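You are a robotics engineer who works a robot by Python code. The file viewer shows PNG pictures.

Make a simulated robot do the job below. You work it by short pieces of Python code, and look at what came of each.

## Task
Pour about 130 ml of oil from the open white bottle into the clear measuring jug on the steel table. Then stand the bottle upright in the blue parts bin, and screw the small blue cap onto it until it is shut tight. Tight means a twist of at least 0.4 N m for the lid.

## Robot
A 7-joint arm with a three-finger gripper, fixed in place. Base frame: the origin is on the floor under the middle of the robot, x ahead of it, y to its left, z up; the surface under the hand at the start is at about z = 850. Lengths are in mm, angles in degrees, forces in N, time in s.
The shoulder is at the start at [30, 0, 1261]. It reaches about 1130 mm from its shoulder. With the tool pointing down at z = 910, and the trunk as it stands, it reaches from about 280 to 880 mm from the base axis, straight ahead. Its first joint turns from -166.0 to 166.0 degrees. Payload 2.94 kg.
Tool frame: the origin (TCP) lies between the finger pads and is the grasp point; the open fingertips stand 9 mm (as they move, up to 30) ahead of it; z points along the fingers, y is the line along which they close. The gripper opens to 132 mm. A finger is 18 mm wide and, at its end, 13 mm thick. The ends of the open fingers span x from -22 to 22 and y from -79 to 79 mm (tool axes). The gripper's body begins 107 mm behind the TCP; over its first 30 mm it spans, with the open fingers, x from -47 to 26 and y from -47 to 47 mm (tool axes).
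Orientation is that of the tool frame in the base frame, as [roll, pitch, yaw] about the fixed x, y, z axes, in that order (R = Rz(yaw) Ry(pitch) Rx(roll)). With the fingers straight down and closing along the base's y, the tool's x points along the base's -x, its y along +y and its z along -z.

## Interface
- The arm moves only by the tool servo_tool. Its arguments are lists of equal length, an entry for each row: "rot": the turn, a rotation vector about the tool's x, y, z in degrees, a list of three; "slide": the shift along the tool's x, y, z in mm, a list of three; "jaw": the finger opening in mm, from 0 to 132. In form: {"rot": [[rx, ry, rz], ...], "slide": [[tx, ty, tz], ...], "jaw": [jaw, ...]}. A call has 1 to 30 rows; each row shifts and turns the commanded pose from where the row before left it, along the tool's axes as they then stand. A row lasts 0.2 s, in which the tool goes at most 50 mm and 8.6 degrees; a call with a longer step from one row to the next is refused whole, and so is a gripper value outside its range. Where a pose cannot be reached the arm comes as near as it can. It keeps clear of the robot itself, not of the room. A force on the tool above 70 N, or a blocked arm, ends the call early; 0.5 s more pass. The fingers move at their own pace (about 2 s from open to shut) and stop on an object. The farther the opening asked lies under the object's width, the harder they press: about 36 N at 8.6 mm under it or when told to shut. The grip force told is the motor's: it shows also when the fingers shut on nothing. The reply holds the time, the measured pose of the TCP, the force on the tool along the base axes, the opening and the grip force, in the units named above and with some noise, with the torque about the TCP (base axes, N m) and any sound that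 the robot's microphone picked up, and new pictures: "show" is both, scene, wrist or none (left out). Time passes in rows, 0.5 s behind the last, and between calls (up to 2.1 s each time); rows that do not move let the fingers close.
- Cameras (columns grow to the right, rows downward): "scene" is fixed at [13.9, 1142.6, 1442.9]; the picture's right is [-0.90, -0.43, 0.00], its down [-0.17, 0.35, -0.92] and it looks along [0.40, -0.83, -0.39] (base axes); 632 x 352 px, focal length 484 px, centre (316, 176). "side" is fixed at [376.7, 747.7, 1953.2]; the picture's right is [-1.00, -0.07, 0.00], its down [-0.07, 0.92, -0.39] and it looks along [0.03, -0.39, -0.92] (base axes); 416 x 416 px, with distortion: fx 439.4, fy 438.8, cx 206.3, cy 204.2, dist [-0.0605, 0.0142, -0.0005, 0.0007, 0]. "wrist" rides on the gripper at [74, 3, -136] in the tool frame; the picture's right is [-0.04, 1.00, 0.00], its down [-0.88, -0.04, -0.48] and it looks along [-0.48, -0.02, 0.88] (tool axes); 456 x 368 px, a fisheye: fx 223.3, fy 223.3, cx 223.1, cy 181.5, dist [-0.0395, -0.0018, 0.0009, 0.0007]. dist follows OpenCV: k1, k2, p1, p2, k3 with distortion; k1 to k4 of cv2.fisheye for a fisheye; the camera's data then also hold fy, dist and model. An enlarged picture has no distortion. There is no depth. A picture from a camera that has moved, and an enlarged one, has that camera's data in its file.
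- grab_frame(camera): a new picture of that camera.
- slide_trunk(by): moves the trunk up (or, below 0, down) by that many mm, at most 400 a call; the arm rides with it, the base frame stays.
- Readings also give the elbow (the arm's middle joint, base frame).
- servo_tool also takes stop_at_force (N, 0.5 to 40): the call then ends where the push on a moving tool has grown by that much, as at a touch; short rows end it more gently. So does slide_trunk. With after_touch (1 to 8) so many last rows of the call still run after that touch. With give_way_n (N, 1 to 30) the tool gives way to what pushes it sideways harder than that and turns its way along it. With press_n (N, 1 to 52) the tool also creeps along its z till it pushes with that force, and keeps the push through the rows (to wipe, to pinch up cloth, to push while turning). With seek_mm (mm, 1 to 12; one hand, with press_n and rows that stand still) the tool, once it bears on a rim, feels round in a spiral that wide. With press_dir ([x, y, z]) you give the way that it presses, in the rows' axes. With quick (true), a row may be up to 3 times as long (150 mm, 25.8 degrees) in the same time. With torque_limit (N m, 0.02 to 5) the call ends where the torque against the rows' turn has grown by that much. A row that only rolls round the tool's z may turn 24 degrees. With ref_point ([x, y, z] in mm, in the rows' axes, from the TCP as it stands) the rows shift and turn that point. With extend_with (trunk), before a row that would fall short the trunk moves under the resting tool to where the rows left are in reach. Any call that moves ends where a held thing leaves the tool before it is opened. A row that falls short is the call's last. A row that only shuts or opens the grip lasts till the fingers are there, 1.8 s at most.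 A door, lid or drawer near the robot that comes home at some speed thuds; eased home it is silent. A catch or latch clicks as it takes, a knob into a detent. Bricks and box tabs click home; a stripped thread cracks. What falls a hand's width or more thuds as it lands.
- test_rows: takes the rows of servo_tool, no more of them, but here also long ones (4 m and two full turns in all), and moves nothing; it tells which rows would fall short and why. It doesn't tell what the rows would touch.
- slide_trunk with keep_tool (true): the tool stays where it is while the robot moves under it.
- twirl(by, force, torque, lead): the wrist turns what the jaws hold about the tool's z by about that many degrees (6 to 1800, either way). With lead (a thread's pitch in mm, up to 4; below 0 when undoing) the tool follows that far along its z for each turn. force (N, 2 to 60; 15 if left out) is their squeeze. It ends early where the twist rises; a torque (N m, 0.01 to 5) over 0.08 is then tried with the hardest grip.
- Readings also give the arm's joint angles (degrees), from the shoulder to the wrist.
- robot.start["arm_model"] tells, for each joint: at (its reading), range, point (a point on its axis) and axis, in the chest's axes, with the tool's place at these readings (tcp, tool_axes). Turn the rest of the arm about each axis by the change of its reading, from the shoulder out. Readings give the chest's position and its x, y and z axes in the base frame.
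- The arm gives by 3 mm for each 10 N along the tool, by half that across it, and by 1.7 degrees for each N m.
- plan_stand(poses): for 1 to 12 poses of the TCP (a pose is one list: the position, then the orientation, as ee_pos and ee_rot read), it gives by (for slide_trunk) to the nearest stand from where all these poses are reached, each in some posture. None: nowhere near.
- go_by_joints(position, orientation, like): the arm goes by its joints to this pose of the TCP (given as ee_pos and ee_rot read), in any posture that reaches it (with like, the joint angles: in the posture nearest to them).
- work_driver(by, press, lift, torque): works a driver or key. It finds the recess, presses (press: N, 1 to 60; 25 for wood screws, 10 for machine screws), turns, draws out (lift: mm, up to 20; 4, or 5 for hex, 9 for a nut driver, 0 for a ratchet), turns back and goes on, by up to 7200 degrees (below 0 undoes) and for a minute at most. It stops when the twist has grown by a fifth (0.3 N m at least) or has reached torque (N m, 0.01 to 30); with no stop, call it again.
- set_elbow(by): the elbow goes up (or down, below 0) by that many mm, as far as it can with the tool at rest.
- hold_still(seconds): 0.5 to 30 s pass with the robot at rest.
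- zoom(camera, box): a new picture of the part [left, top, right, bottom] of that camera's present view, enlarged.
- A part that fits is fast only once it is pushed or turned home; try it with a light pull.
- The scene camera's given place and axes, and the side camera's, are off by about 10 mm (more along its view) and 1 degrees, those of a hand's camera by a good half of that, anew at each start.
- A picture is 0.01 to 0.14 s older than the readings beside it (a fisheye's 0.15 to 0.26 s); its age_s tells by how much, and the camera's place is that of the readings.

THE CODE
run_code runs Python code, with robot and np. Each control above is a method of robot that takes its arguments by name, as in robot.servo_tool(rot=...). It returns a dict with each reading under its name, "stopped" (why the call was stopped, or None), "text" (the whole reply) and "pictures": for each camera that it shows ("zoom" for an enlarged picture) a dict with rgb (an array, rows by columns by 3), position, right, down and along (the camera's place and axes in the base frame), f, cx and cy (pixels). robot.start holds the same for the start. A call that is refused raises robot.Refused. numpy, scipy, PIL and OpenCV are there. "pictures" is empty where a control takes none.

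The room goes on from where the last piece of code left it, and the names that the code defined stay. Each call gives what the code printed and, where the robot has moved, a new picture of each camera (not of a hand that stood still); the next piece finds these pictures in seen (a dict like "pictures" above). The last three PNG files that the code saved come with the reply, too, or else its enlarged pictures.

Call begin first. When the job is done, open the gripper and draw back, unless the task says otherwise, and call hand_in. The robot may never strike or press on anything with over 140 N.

Request:
begin()

```text
The code runs in /workdir/runs/start0.
clock: 0.0
ee_pos: [597.9, 168.8, 1308.7]
ee_rot: [-179.9, -0.1, -180.0]
wrist_force: [0.1, -1.3, -0.6]
torque: [-0.01, 0.01, -0.02]
grip_width: 132.1
gripper_force: 0.1
joint angles: [-16.5, 8.1, 21.3, 77.0, 0.0, 73.4, 16.5]
elbow: [201.2, 52.9, 1658.2]
trunk travel left (down, up): [-325.0, 215.0]
chest position: [5.0, 2.4, 1260.3]
chest axes: [[1.0, 0.0004, -0.0044], [-0.0004, 1.0, -0.0021], [0.0044, 0.0021, 1.0]]
at 0 s; pictures: scene, wrist, side
```

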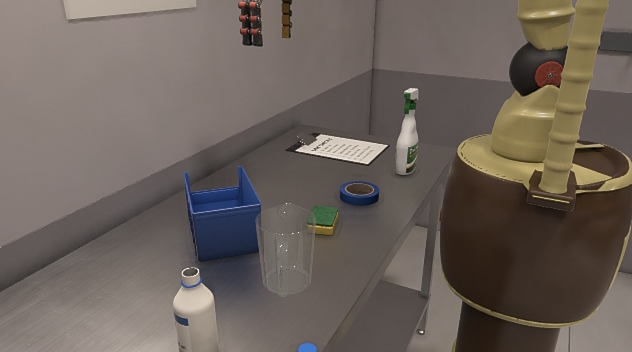

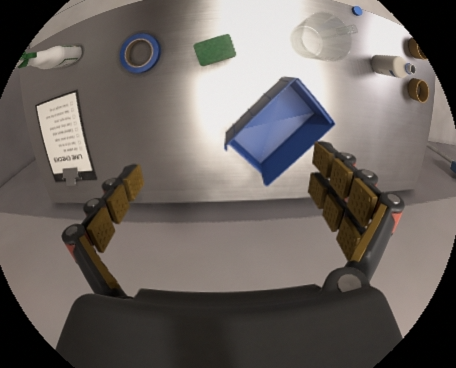

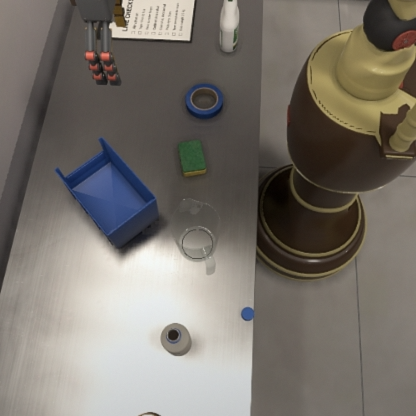

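```python
import json
s=robot.start
for k,v in s.items():
    if k!='pictures': print(k,v)
for k,v in s['pictures'].items():
    print(k,{a:b for a,b in v.items() if a!='rgb'})
from PIL import Image
def save(p,name,scale=1):
    im=Image.fromarray(p['rgb'] if isinstance(p,dict) else p)
    if scale!=1: im=im.resize((int(im.width*scale),int(im.height*scale)),Image.LANCZOS)
    im.save(name)
z1=robot.zoom(camera='scene',box=[150,180,350,352])
z2=robot.zoom(camera='side',box=[130,180,290,380])
z3=robot.zoom(camera='wrist',box=[280,0,456,130])
print(z1['text'])
for i,z in enumerate([z1,z2,z3]):
    p=z['pictures']['zoom']; print(p['rgb'].shape,{a:b for a,b in p.items() if a!='rgb'})
```

```text
stopped None
text clock: 0.0
ee_pos: [597.9, 168.8, 1308.7]
ee_rot: [-179.9, -0.1, -180.0]
wrist_force: [0.1, -1.3, -0.6]
torque: [-0.01, 0.01, -0.02]
grip_width: 132.1
gripper_force: 0.1
joint angles: [-16.5, 8.1, 21.3, 77.0, 0.0, 73.4, 16.5]
elbow: [201.2, 52.9, 1658.2]
trunk travel left (down, up): [-325.0, 215.0]
chest position: [5.0, 2.4, 1260.3]
chest axes: [[1.0, 0.0004, -0.0044], [-0.0004, 1.0, -0.0021], [0.0044, 0.0021, 1.0]]
clock 0.0
ee_pos [597.9, 168.8, 1308.7]
ee_rot [-179.9, -0.1, -180.0]
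wrist_force [0.1, -1.3, -0.6]
torque [-0.01, 0.01, -0.02]
grip_width 132.1
gripper_force 0.1
joint angles [-16.5, 8.1, 21.3, 77.0, 0.0, 73.4, 16.5]
elbow [201.2, 52.9, 1658.2]
trunk travel left (down, up) [-325.0, 215.0]
chest position [5.0, 2.4, 1260.3]
chest axes [[1.0, 0.0004, -0.0044], [-0.0004, 1.0, -0.0021], [0.0044, 0.0021, 1.0]]
arm_model {'at': [-16.5, 8.14, 21.27, 77.01, 0.0, 73.37, 16.48], 'range': [[-164.0, 164.0], [-84.0, 118.0], [-26.0, 95.0], [2.0, 147.0], [-164.0, 164.0], [-115.0, 115.0], [-172.0, 172.0]], 'point': [[25.3, -2.3, -176.8], [24.5, -2.7, 1.2], [53.9, 5.9, 222.7], [193.1, 47.0, 397.7], [325.9, 86.3, 400.9], [584.4, 163.0, 322.8], [584.9, 163.2, 252.8]], 'axis': [[0.0044, 0.0021, -1.0], [-0.2841, 0.9588, 0.0008], [-0.2841, 0.9588, 0.0008], [-0.2841, 0.9588, 0.0008], [0.9209, 0.2731, -0.2782], [-0.2841, 0.9588, 0.0008], [0.0077, 0.0032, -1.0]], 'slides': [False, False, False, False, False, False, False], 'tcp': [586.4, 163.8, 54.8], 'tool_axes': [[-1.0, -0.0003, -0.0077], [-0.0004, 1.0, 0.0032], [0.0077, 0.0032, -1.0]]}
scene {'position': array([  13.9, 1142.6, 1442.9]), 'right': array([-0.9005, -0.4349,  0.    ]), 'down': array([-0.1687,  0.3494, -0.9217]), 'along': array([ 0.4008, -0.83  , -0.388 ]), 'f': 483.6, 'cx': 316.0, 'cy': 176.0, 'age_s': 0.112}
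wrist {'position': array([ 524.6,  173. , 1445.6]), 'right': array([ 0.0414,  0.9991, -0.0018]), 'down': array([ 0.8786, -0.0356,  0.4761]), 'along': array([ 0.4757, -0.0214, -0.8794]), 'f': 223.3, 'cx': 223.1, 'cy': 181.5, 'fy': 223.3, 'dist': array([-0.0395, -0.0018,  0.0009,  0.0007]), 'model': 'fisheye', 'age_s': 0.229}
side {'position': array([ 376.7,  747.7, 1953.2]), 'right': array([-0.9975, -0.0713,  0.    ]), 'down': array([-0.0656,  0.9176, -0.3919]), 'along': array([ 0.028, -0.391, -0.92 ]), 'f': 439.4, 'cx': 206.3, 'cy': 204.2, 'fy': 438.8, 'dist': array([-0.0605,  0.0142, -0.0005,  0.0007,  0.    ]), 'model': 'radial', 'age_s': 0.096}
2.05 times; it has an f, cx and cy of its own
(352, 632, 3) {'position': array([  13.9, 1142.6, 1442.9]), 'right': array([-0.9005, -0.4349,  0.    ]), 'down': array([-0.1687,  0.3494, -0.9217]), 'along': array([ 0.4008, -0.83  , -0.388 ]), 'f': 989.6, 'cx': 451.1, 'cy': -8.2, 'age_s': 0.112}
(416, 416, 3) {'position': array([ 376.7,  747.7, 1953.2]), 'right': array([-0.9975, -0.0713,  0.    ]), 'down': array([-0.0656,  0.9176, -0.3919]), 'along': array([ 0.028, -0.391, -0.92 ]), 'f': 903.0, 'cx': 200.4, 'cy': 49.7, 'age_s': 0.096}
(456, 456, 3) {'position': array([ 524.6,  173. , 1445.6]), 'right': array([ 0.0414,  0.9991, -0.0018]), 'down': array([ 0.8786, -0.0356,  0.4761]), 'along': array([ 0.4757, -0.0214, -0.8794]), 'f': 239.6, 'cx': -58.0, 'cy': 513.6, 'age_s': 0.229}
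at 0 s; pictures: 002_zoom.png, 003_zoom.png, 004_zoom.png
```

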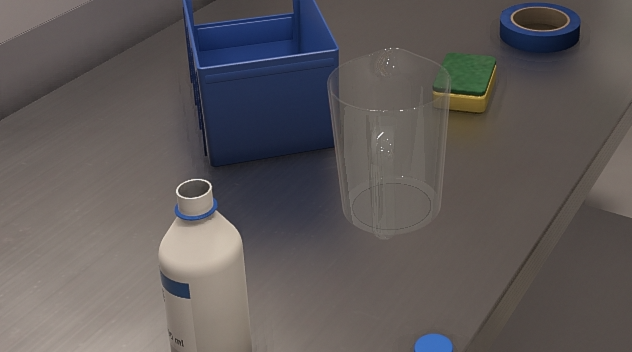

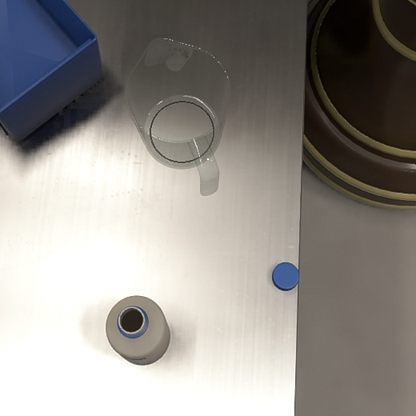

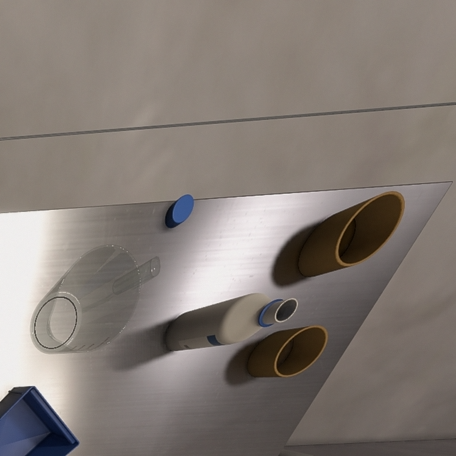

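```python
import cv2
from scipy.spatial.transform import Rotation as Rot
np.set_printoptions(precision=2,suppress=True,linewidth=150)
def ray(p,u,v):
    fx=p['f']; fy=p.get('fy',fx)
    K=np.array([[fx,0,p['cx']],[0,fy,p['cy']],[0,0,1.]])
    m=p.get('model')
    if m=='fisheye':
        xd=(u-p['cx'])/fx; yd=(v-p['cy'])/fy
        td=np.hypot(xd,yd); th=td; k=p['dist']
        for _ in range(20):
            f=th*(1+k[0]*th**2+k[1]*th**4+k[2]*th**6+k[3]*th**8)-td
            df=1+3*k[0]*th**2+5*k[1]*th**4+7*k[2]*th**6+9*k[3]*th**8
            th-=f/df
        d=np.array([xd/td*np.sin(th),yd/td*np.sin(th),np.cos(th)]) if td>1e-9 else np.array([0,0,1.])
    elif m=='radial':
        x,y=cv2.undistortPoints(np.array([[[u,v]]],float),K,np.array(p['dist']))[0,0]; d=np.array([x,y,1.])
    else: d=np.array([(u-p['cx'])/fx,(v-p['cy'])/fy,1.])
    w=d[0]*np.array(p['right'])+d[1]*np.array(p['down'])+d[2]*np.array(p['along'])
    return np.array(p['position'],float),w/np.linalg.norm(w)
def proj(p,P):
    P=np.atleast_2d(np.array(P,float))-np.array(p['position'])
    c=np.stack([P@np.array(p['right']),P@np.array(p['down']),P@np.array(p['along'])],1)
    fx=p['f']; fy=p.get('fy',fx); m=p.get('model')
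    if m=='fisheye':
        r=np.hypot(c[:,0],c[:,1]); th=np.arctan2(r,c[:,2]); k=p['dist']
        td=th*(1+k[0]*th**2+k[1]*th**4+k[2]*th**6+k[3]*th**8)
        x=c[:,0]/np.maximum(r,1e-9)*td; y=c[:,1]/np.maximum(r,1e-9)*td
    else:
        x=c[:,0]/c[:,2]; y=c[:,1]/c[:,2]
        if m=='radial':
            k1,k2,p1,p2,k3=p['dist']; r2=x*x+y*y; s=1+k1*r2+k2*r2**2+k3*r2**3
            x,y=x*s+2*p1*x*y+p2*(r2+2*x*x), y*s+p1*(r2+2*y*y)+2*p2*x*y
    return np.stack([fx*x+p['cx'],fy*y+p['cy']],1)
def onz(p,u,v,z):
    o,d=ray(p,u,v); return o+d*(z-o[2])/d[2]
def tri(*obs):
    A=np.zeros((3,3));b=np.zeros(3);rs=[]
    for p,u,v in obs:
        o,d=ray(p,u,v); M=np.eye(3)-np.outer(d,d); A+=M;b+=M@o; rs.append((o,d))
    X=np.linalg.solve(A,b)
    return X,[round(float(np.linalg.norm(np.cross(X-o,d))),1) for o,d in rs]
p1,p2,p3=[z['pictures']['zoom'] for z in (z1,z2,z3)]
print('mouth',tri((p1,194,188),(p2,132,319),(p3,286,310)))
print('cap',tri((p1,434,343),(p2,286,275),(p3,183,209)))
print('jug bottom',tri((p1,390,205),(p2,182,131),(p3,56,322)))
S=s['pictures']
print('cups',onz(p3,371,227,950),onz(p3,302,351,950),onz(p3,320,255,850),onz(p3,265,360,850))
for uv in [(56,170),(101,139),(156,200),(110,236),(118,247),(158,215)]: print(uv,onz(S['side'],*uv,950),onz(S['side'],*uv,850))
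print('table edge',onz(S['side'],262,10,850),onz(S['side'],251,410,850),onz(S['side'],0,295,850))
```

```text
mouth (array([ 456.47,  652.93, 1017.59]), [8.8, 7.4, 2.2])
cap (array([293.87, 573.15, 867.69]), [9.8, 7.7, 2.3])
jug bottom (array([430.4 , 400.38, 851.98]), [10.6, 7.9, 3.3])
cups [353.57 790.76 950.  ] [500.61 791.44 950.  ] [350.86 852.7  850.  ] [508.68 849.51 850.  ]
(56, 170) [802.13 253.08 950.  ] [844.54 203.78 850.  ]
(101, 139) [700.53 152.87 950.  ] [732.81  93.57 850.  ]
(156, 200) [533.2  318.92 950.  ] [548.8  276.18 850.  ]
(110, 236) [633.36 421.36 950.  ] [658.94 388.83 850.  ]
(118, 247) [609.87 447.49 950.  ] [633.11 417.57 850.  ]
(158, 215) [523.61 358.64 950.  ] [538.26 319.85 850.  ]
table edge [ 272.33 -454.    850.  ] [271.07 785.77 850.  ] [916.45 567.44 850.  ]
at 0 s; pictures: none, as the robot has not moved
```

```python
state={'r':robot.start}
def RR(rpy): return Rot.from_euler('xyz',rpy,degrees=True).as_matrix()
def rpy(R): return Rot.from_matrix(R).as_euler('xyz',degrees=True)
def upd(r):
    if 'ee_pos' in r: state['r']=r
    return r
def pose():
    r=state['r']; return np.array(r['ee_pos'],float),RR(r['ee_rot'])
def brief(r):
    print('t',r.get('clock'),'pos',r.get('ee_pos'),'rot',r.get('ee_rot'),'F',r.get('wrist_force'),'T',r.get('torque'),'w',r.get('grip_width'),r.get('gripper_force'),'J',r.get('joint angles'),'stop',r.get('stopped'))
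def rows_between(p0,R0,p1,R1,vmax=40,wmax=7,n=None):
    rv=Rot.from_matrix(R0.T@R1).as_rotvec()
    if n is None: n=max(1,int(np.ceil(np.linalg.norm(p1-p0)/vmax)),int(np.ceil(np.degrees(np.linalg.norm(rv))/wmax)))
    rot=[];sl=[];Rc=R0
    for i in range(n):
        sl.append((Rc.T@((p1-p0)/n)).tolist()); rot.append(np.degrees(rv/n).tolist())
        Rc=Rc@Rot.from_rotvec(rv/n).as_matrix()
    return rot,sl
state['jaw']=132
def move(p=None,R=None,jaw=None,vmax=40,wmax=7,test=False,verbose=True,**kw):
    p0,R0=pose()
    p=p0 if p is None else np.array(p,float); R=R0 if R is None else R
    if jaw is not None and not test: state['jaw']=jaw
    rot,sl=rows_between(p0,R0,p,R,vmax,wmax)
    if test:
        rot,sl=rows_between(p0,R0,p,R,n=min(30,len(rot)))
        return robot.test_rows(rot=rot,slide=sl,jaw=[state['jaw']]*len(rot))
    for i in range(0,len(rot),30):
        r=upd(robot.servo_tool(rot=rot[i:i+30],slide=sl[i:i+30],jaw=[state['jaw']]*len(rot[i:i+30]),**kw))
        if r['stopped']: break
    if verbose: brief(r)
    return r
def Rdown(yaw): return RR([180,0,yaw])
def grab(cam='wrist'):
    return robot.grab_frame(camera=cam)['pictures'][cam]
def zoom(cam,box):
    return robot.zoom(camera=cam,box=[int(b) for b in box])['pictures']['zoom']
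print(move([520,430,1270],Rdown(180),test=True)['text'])
r=move([520,430,1270],Rdown(180))
print(r['text'])
```

```text
every row is in reach
t 2.7 pos [517.8, 430.2, 1270.3] rot [-179.9, -0.1, -180.0] F [-0.7, 0.2, 0.2] T [0.05, 0.0, -0.02] w 132.1 0.1 J [-41.4, 17.1, 20.4, 70.0, 0.0, 72.3, 41.3] stop None
clock: 2.7
ee_pos: [517.8, 430.2, 1270.3]
ee_rot: [-179.9, -0.1, -180.0]
wrist_force: [-0.7, 0.2, 0.2]
torque: [0.05, 0.0, -0.02]
grip_width: 132.1
gripper_force: 0.1
joint angles: [-41.4, 17.1, 20.4, 70.0, 0.0, 72.3, 41.3]
elbow: [203.3, 154.6, 1626.5]
joints allow a turn about the tool's z of: [130.0, -210.0]
trunk travel left (down, up): [-325.0, 215.0]
chest position: [3.7, 5.7, 1260.0]
chest axes: [[1.0, 0.0, -0.0039], [0.0, 1.0, -0.004], [0.0039, 0.004, 1.0]]
at 3 s; pictures: scene, wrist, side
```

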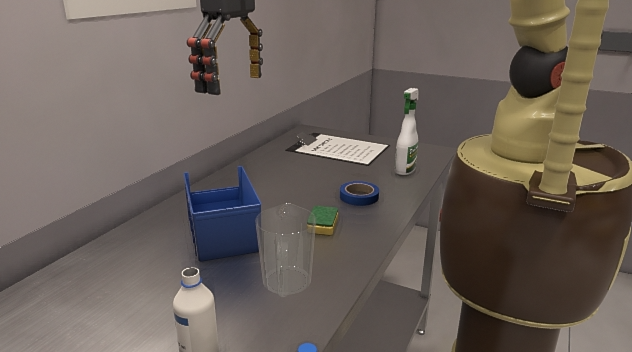

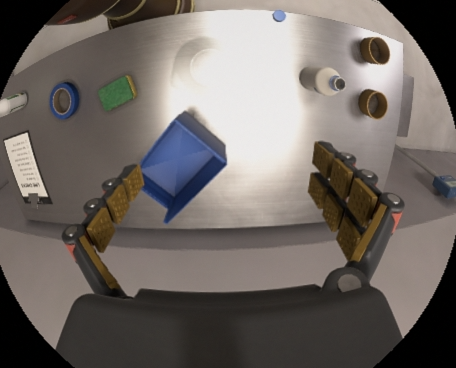

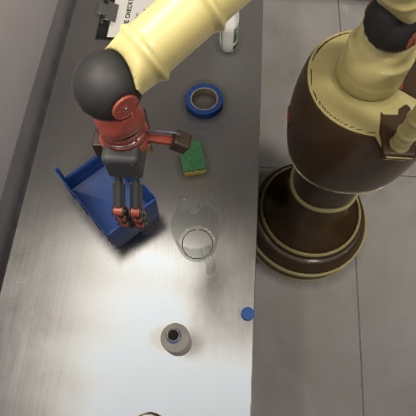

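```python
views=[]
views.append(seen['wrist'])
a=zoom('scene',[236,198,340,302]); b=zoom('scene',[150,260,242,352]); c=zoom('side',[60,60,220,240])
for n,p in zip('abc',(a,b,c)): save(p,n+'.png',2)
```

```text
at 3 s; pictures: a.png, b.png, c.png
```

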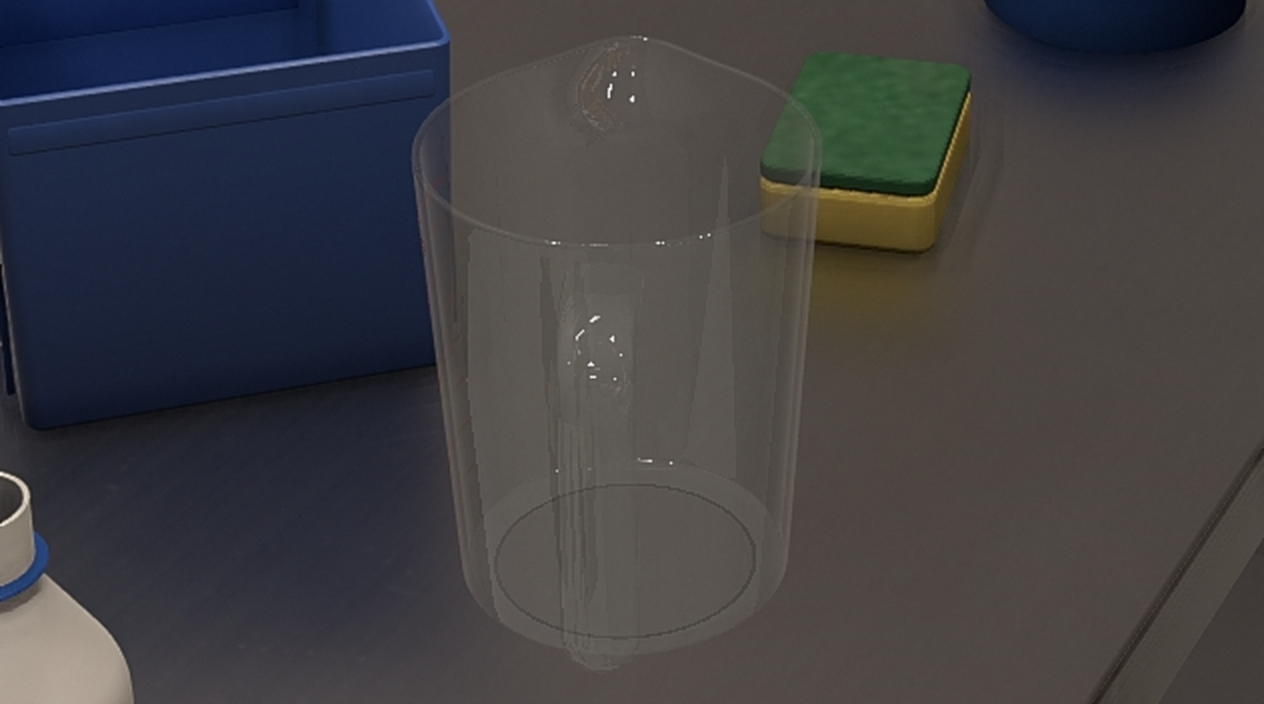

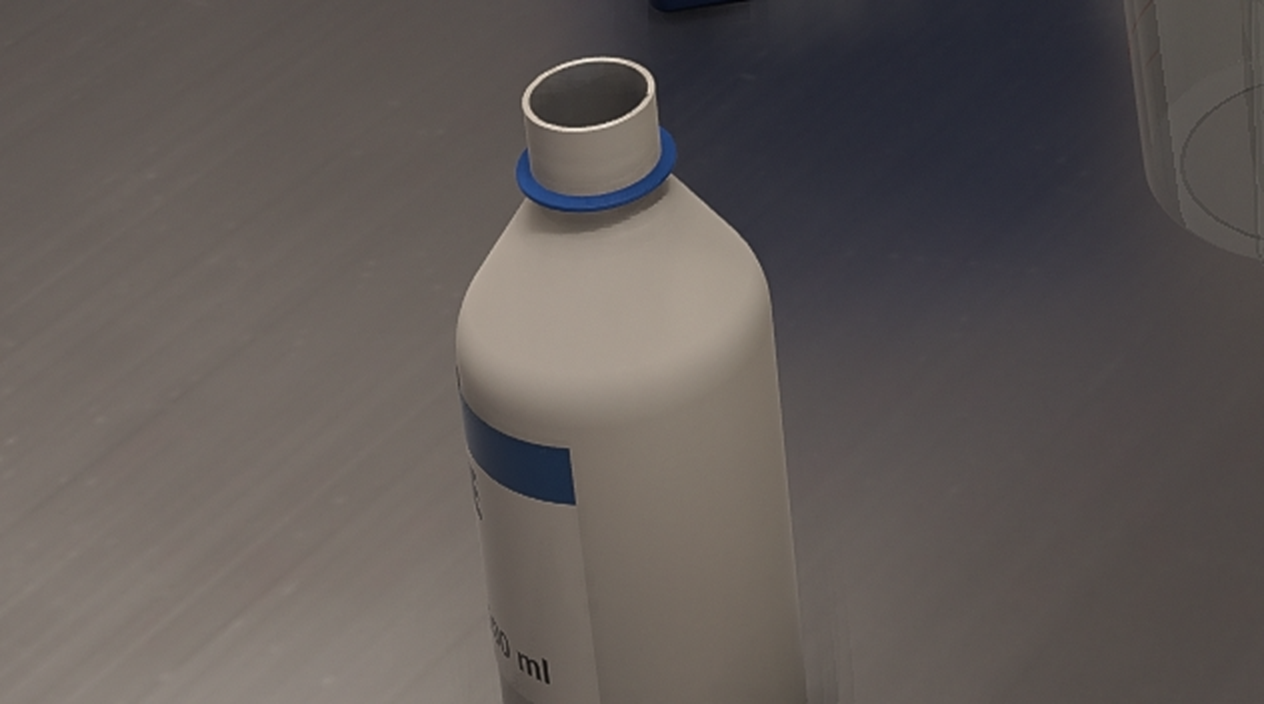

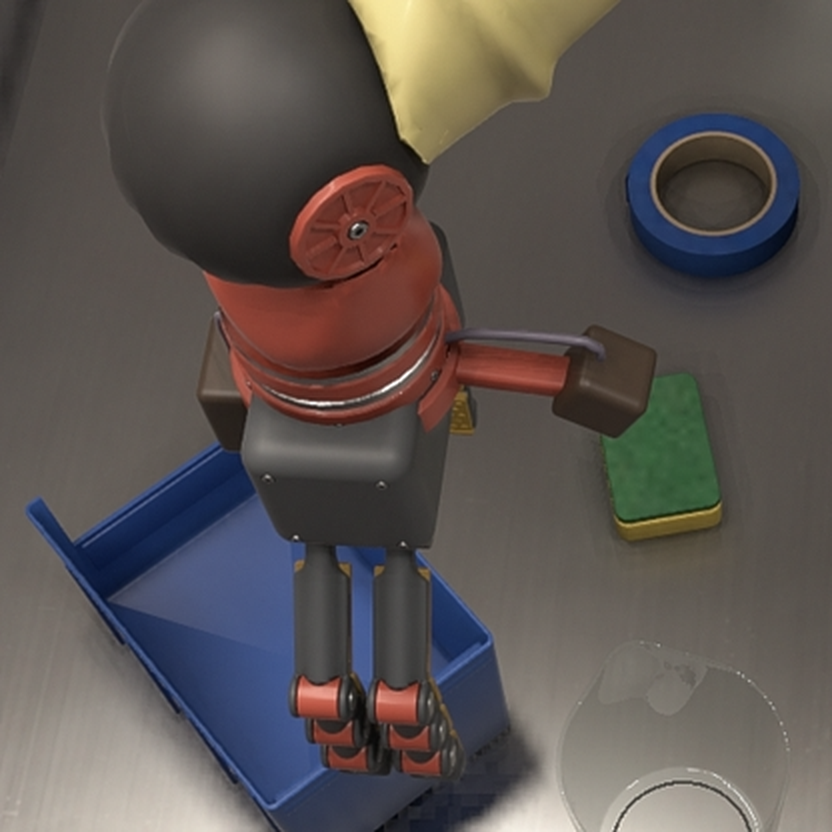

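```python
V={}
def shot(name,box=None):
    robot.hold_still(seconds=0.5)
    V[name]=grab('wrist')
    if box is not None:
        V[name+'z']=zoom('wrist',box); return V[name+'z']
    return V[name]
def zoom_at(cam,P,half,ref=None):
    ref=ref or grab(cam)
    u,v=proj(ref,P)[0]
    H,W=ref['rgb'].shape[:2]
    u=min(max(u,half),W-half); v=min(max(v,half),H-half)
    return zoom(cam,[u-half,v-half,u+half,v+half])
move([380,420,1150],Rdown(180))
shot('a'); V['a_jug']=zoom_at('wrist',[430,400,920],70,V['a'])
V['a_bot']=zoom_at('wrist',[456,653,960],60,V['a'])
V['a_cap']=zoom_at('wrist',[294,573,860],30,V['a'])
V['a_bin']=zoom_at('wrist',[650,260,900],70,V['a'])
save(V['a_jug'],'a.png',2);save(V['a_bot'],'b.png',2);save(V['a_bin'],'c.png',2)
```

```text
t 4.8 pos [380.8, 419.8, 1150.7] rot [180.0, 0.4, -180.0] F [0.5, -0.2, 0.3] T [0.01, 0.01, 0.05] w 132.1 0.1 J [-50.1, 4.7, 31.9, 90.5, -0.2, 52.3, 50.2] stop None
at 5 s; pictures: scene, wrist, side, a.png, b.png, c.png
```

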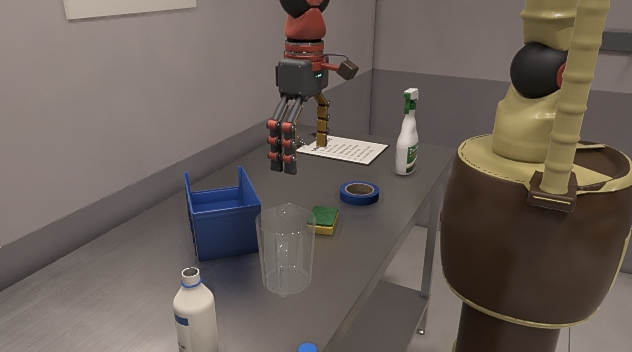

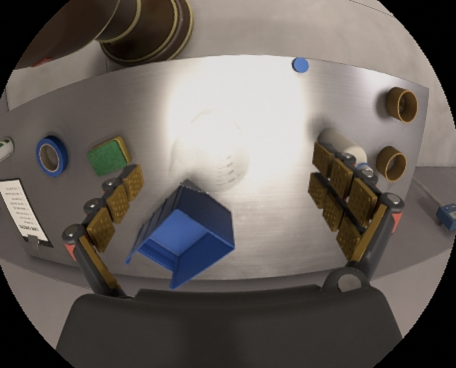

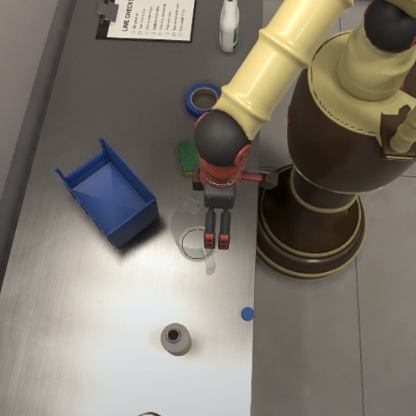

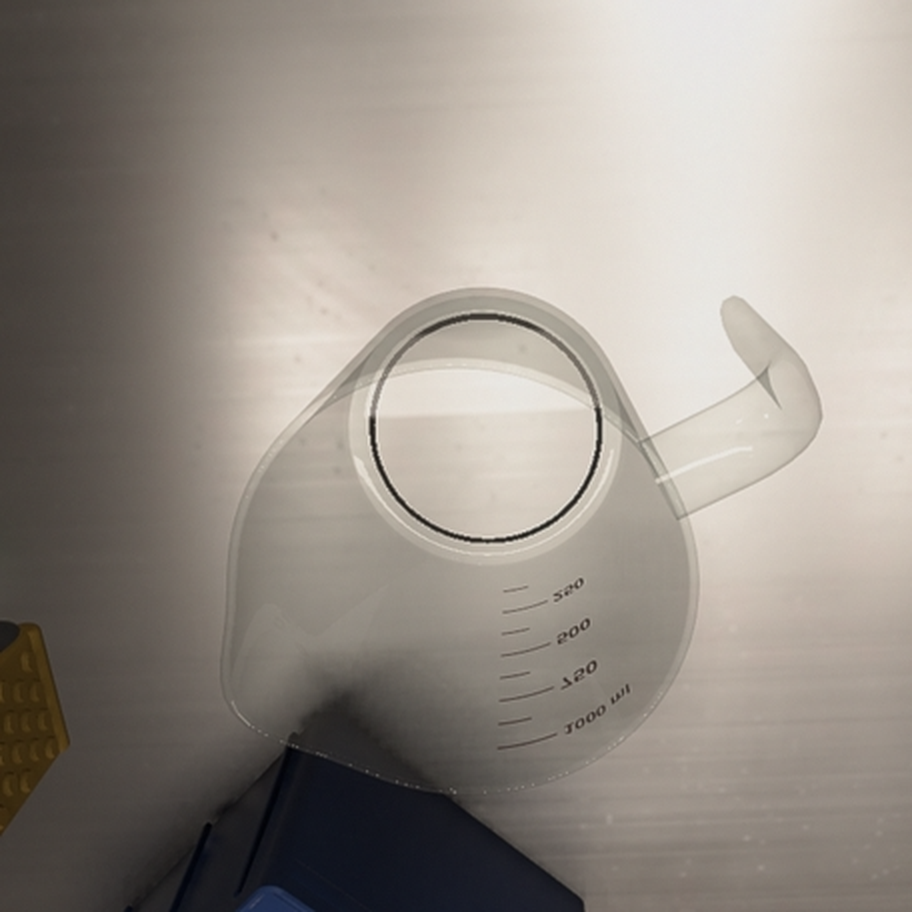

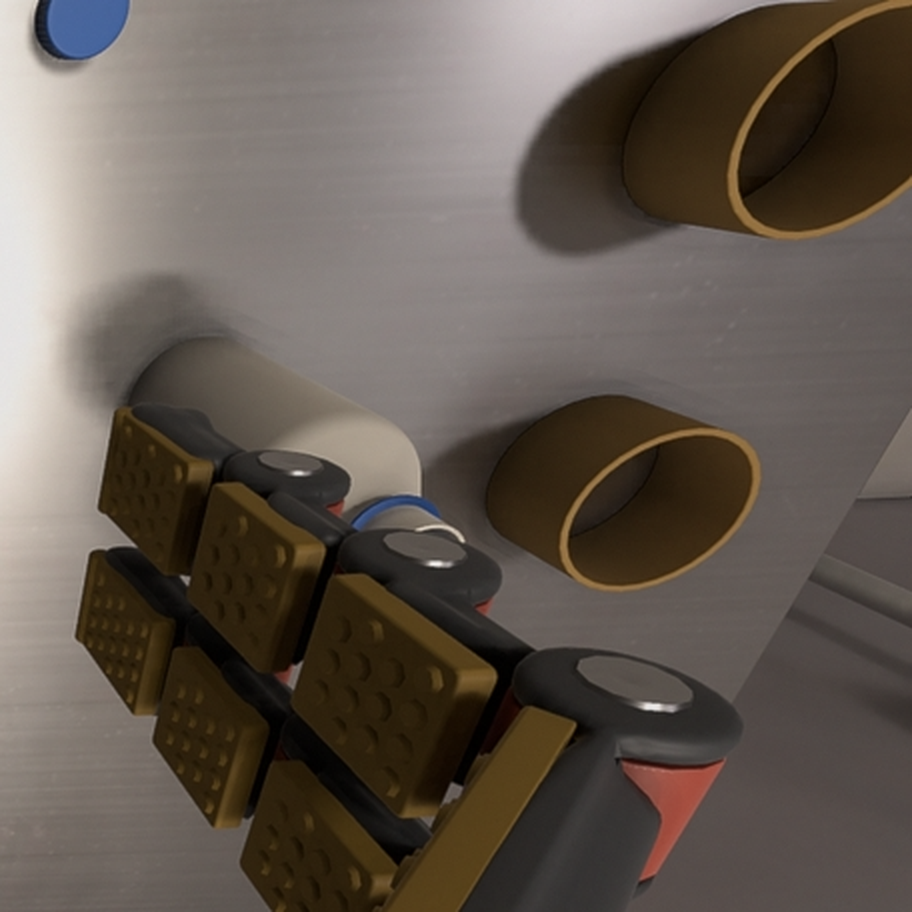

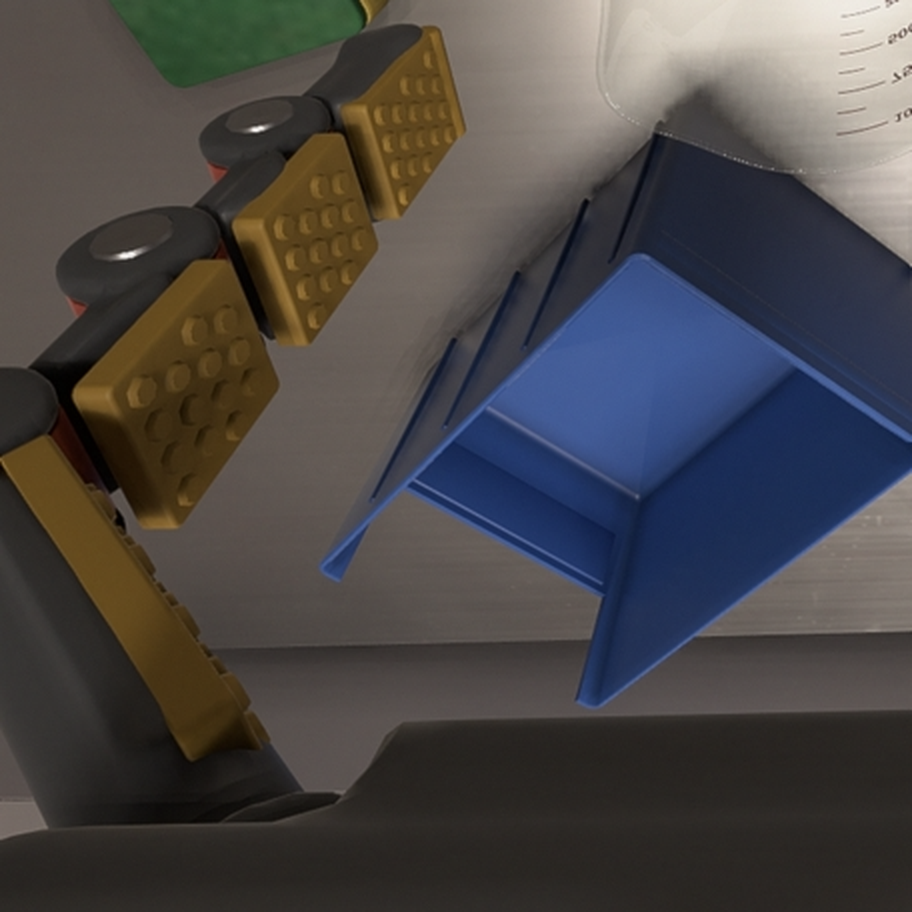

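```python
save(V['a_cap'],'a_cap.png',2)
move([380,620,1180],Rdown(180))
shot('b'); V['b_jug']=zoom_at('wrist',[430,400,920],60,V['b'])
V['b_bot']=zoom_at('wrist',[456,653,960],45,V['b'])
V['b_cap']=zoom_at('wrist',[294,573,860],30,V['b'])
save(V['b_jug'],'a.png',2);save(V['b_bot'],'b.png',2);save(V['b_cap'],'c.png',2)
```

```text
t 7.6 pos [381.3, 621.7, 1180.2] rot [179.9, -0.3, 180.0] F [-0.3, 0.2, 0.1] T [0.0, 0.0, 0.0] w 132.1 0.1 J [-60.4, 29.0, 20.6, 62.3, 0.3, 67.8, 60.3] stop None
at 8 s; pictures: scene, wrist, side, a.png, b.png, c.png
```

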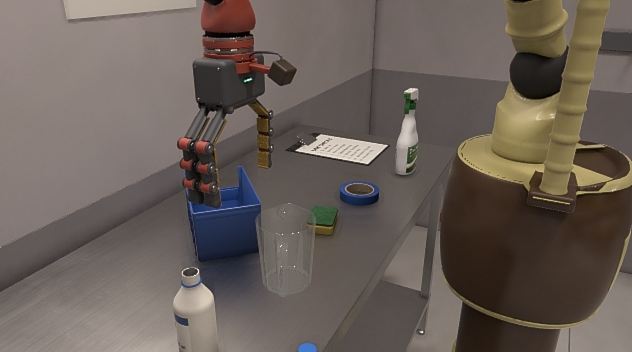

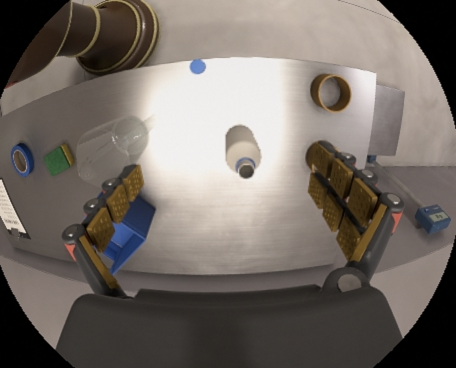

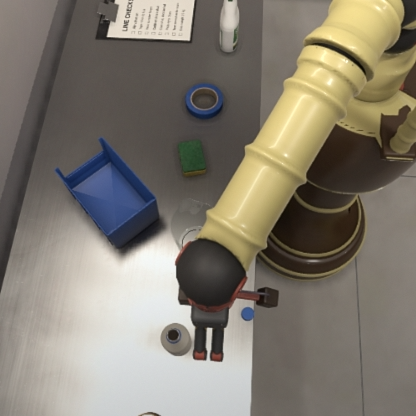

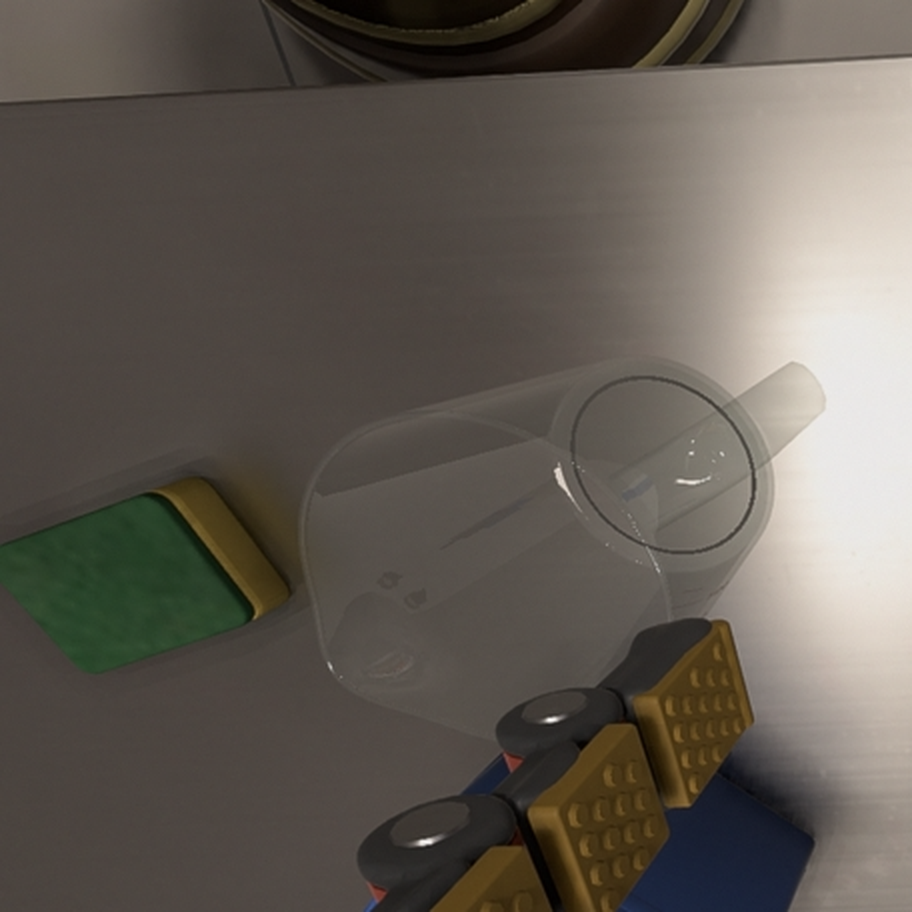

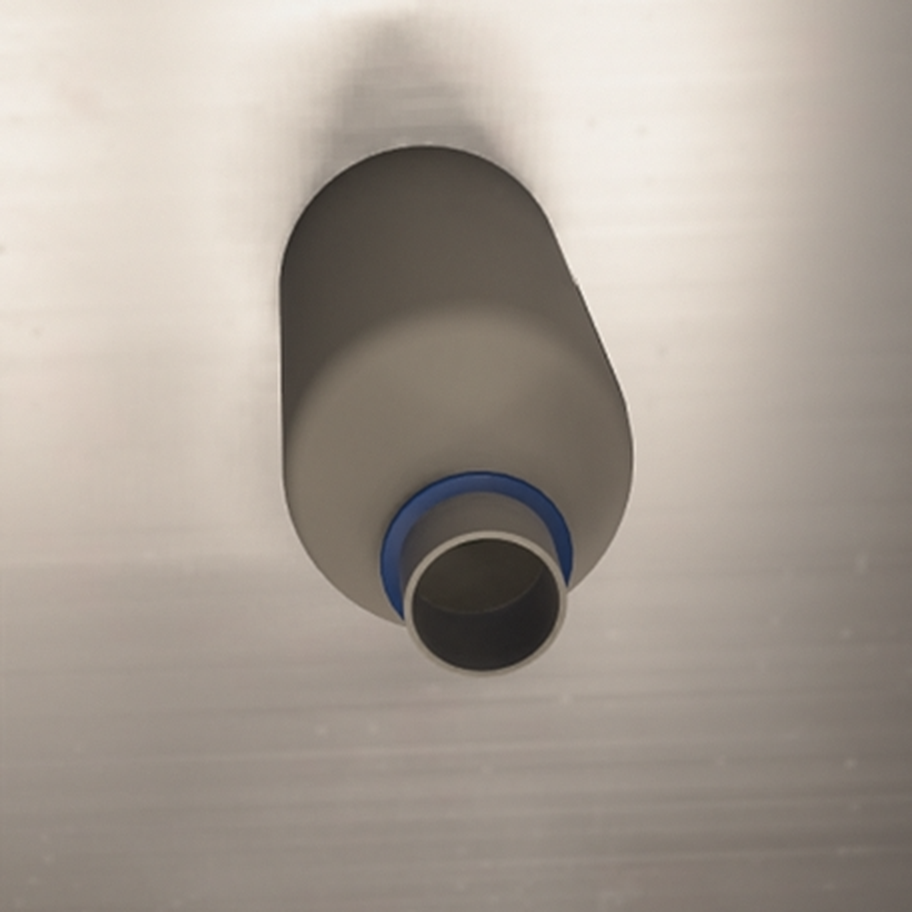

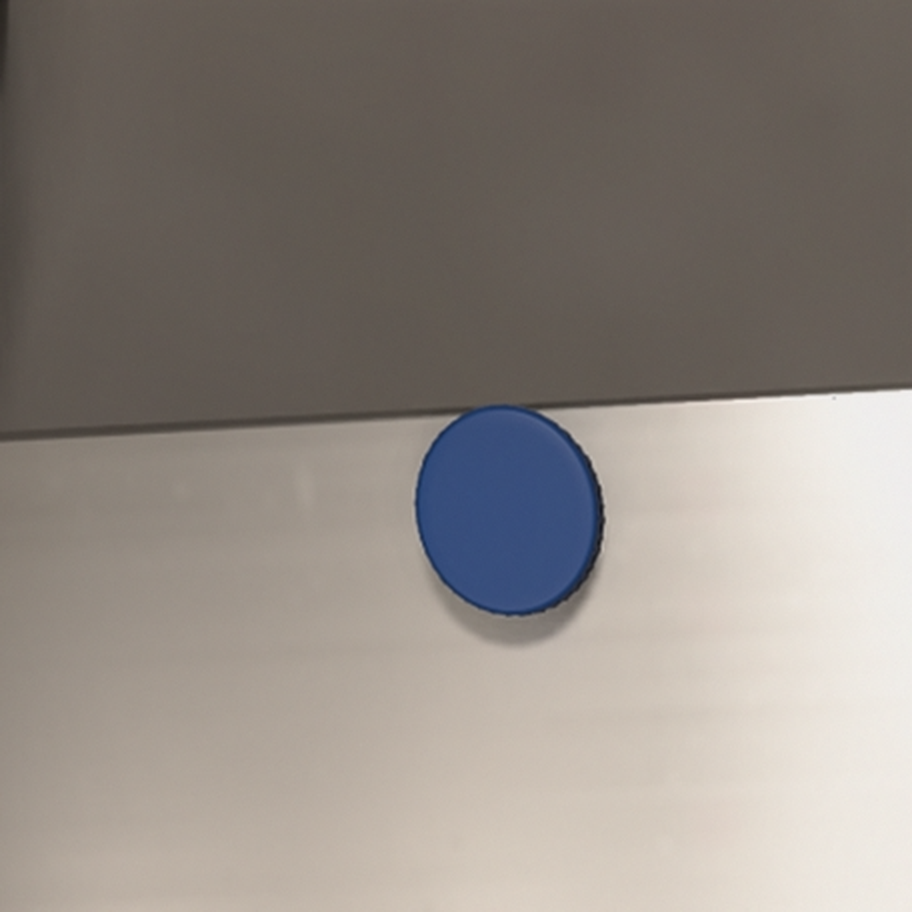

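```python
move([530,650,1130],Rdown(180))
shot('c'); V['c_jug']=zoom_at('wrist',[430,400,920],60,V['c'])
V['c_bot']=zoom_at('wrist',[456,653,1020],35,V['c'])
V['c_cap']=zoom_at('wrist',[294,573,860],30,V['c'])
save(V['c_jug'],'a.png',2);save(V['c_bot'],'b.png',2);save(V['c_cap'],'c.png',2)
```

```text
t 9.4 pos [530.9, 651.1, 1128.8] rot [-180.0, -0.5, 179.9] F [0.7, 0.1, -0.3] T [0.0, 0.05, -0.02] w 132.1 0.0 J [-52.2, 53.2, 10.6, 39.1, 0.4, 77.0, 52.2] stop None
at 10 s; pictures: scene, wrist, side, a.png, b.png, c.png
```

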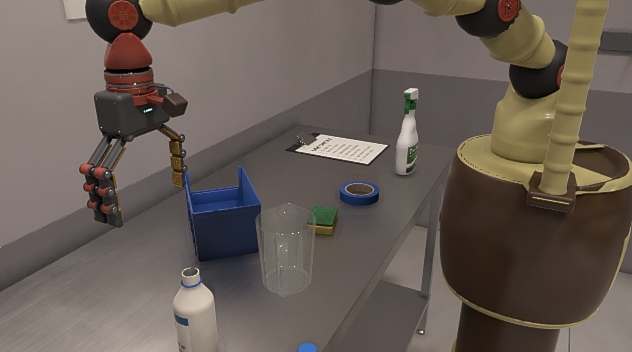

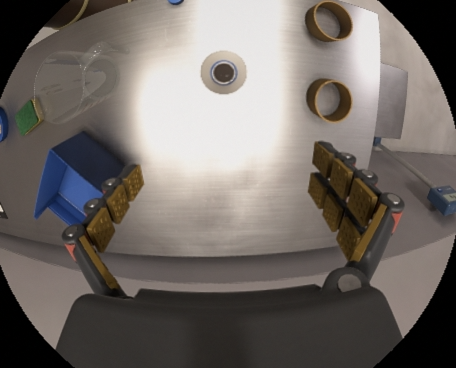

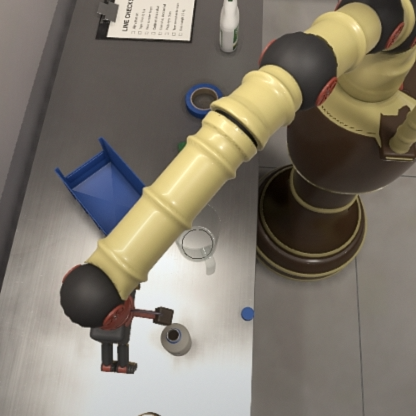

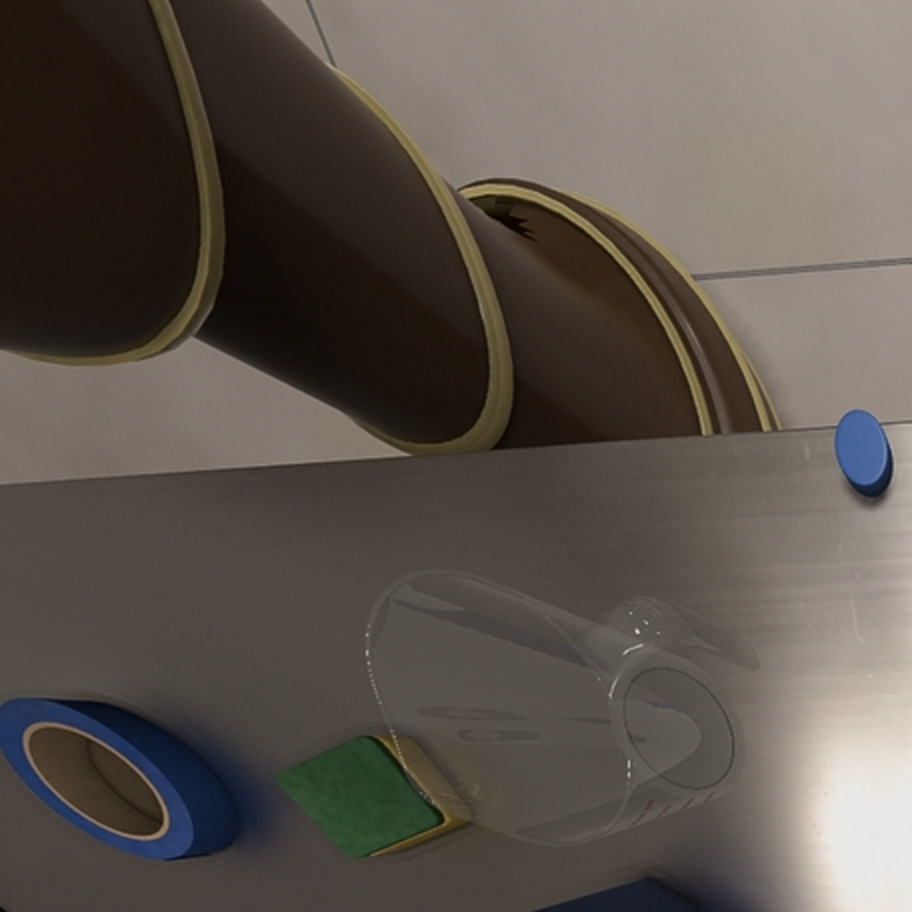

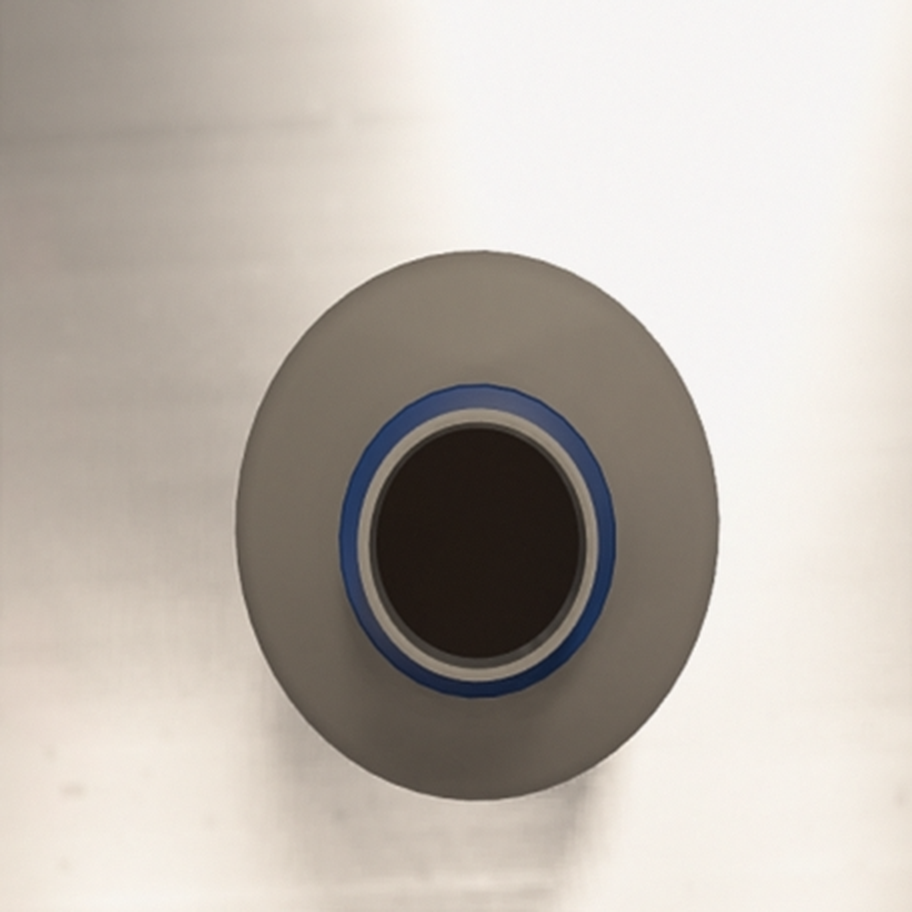

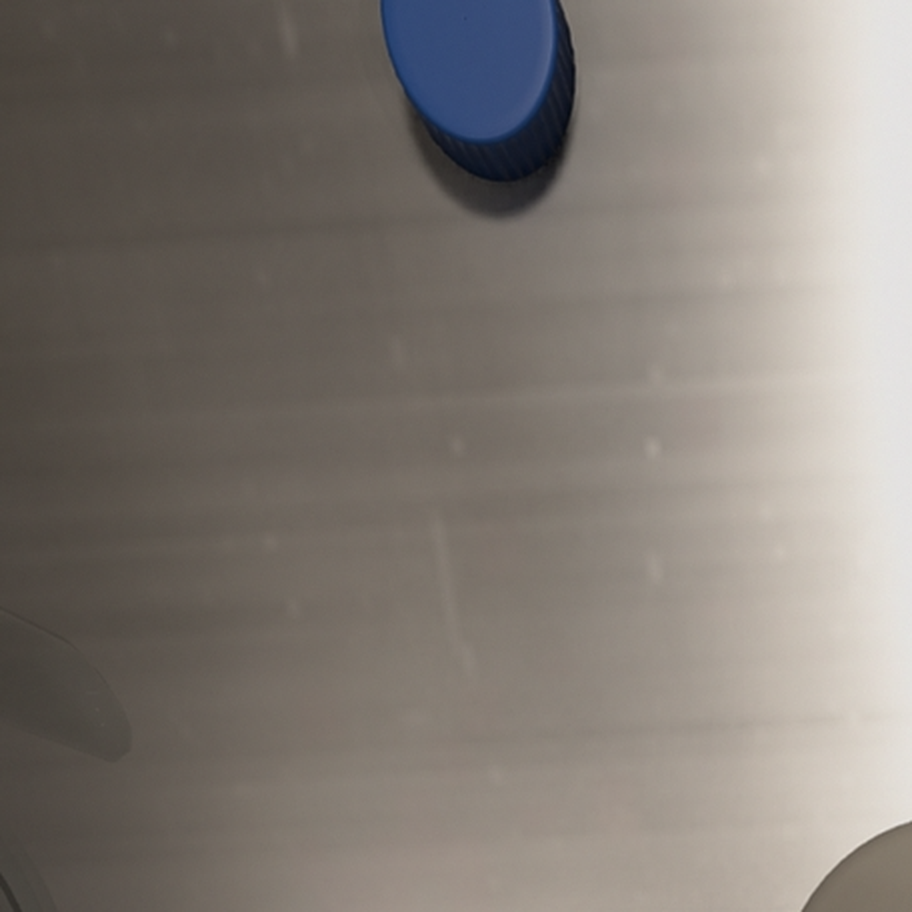

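```python
def views4(n):
    shot(n)
    V[n+'_jug']=zoom_at('wrist',[430,400,900],50,V[n])
    V[n+'_bot']=zoom_at('wrist',[456,653,1000],40,V[n])
    V[n+'_cap']=zoom_at('wrist',[294,573,860],30,V[n])
    return np.concatenate([V[n+k]['rgb'] for k in ('_jug','_bot','_cap')],1)
move([400,600,1170],Rdown(270))
save(views4('d'),'a.png')
move([400,480,1170],Rdown(350))
save(views4('e'),'b.png')
move([420,480,1170],Rdown(220))
move([400,560,1170],Rdown(90))
save(views4('f'),'c.png')
```

```text
t 13.5 pos [398.0, 596.1, 1170.5] rot [-179.2, -0.1, -90.0] F [1.1, -0.4, 0.4] T [0.04, 0.0, 0.02] w 132.1 0.0 J [-58.6, 26.9, 22.1, 65.4, -0.6, 64.9, -31.2] stop None
t 16.9 pos [400.1, 481.4, 1169.6] rot [-179.8, 0.3, -9.8] F [-0.4, -0.7, -0.7] T [0.0, -0.02, 0.02] w 132.1 0.0 J [-52.2, 12.8, 27.6, 81.1, 0.4, 58.2, -118.3] stop None
t 21.5 pos [419.9, 478.7, 1170.4] rot [180.0, -0.3, -140.3] F [0.3, 0.8, -1.1] T [0.03, 0.0, 0.0] w 132.1 0.1 J [-50.8, 14.5, 26.8, 79.5, 0.1, 59.1, 11.0] stop None
t 25.7 pos [398.4, 560.2, 1170.2] rot [179.9, 0.2, 90.2] F [-0.5, 1.8, 0.3] T [0.01, -0.01, -0.02] w 132.1 0.1 J [-56.7, 22.6, 23.5, 70.8, -0.2, 62.9, 146.6] stop None
at 26 s; pictures: scene, wrist, side, a.png, b.png, c.png
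```

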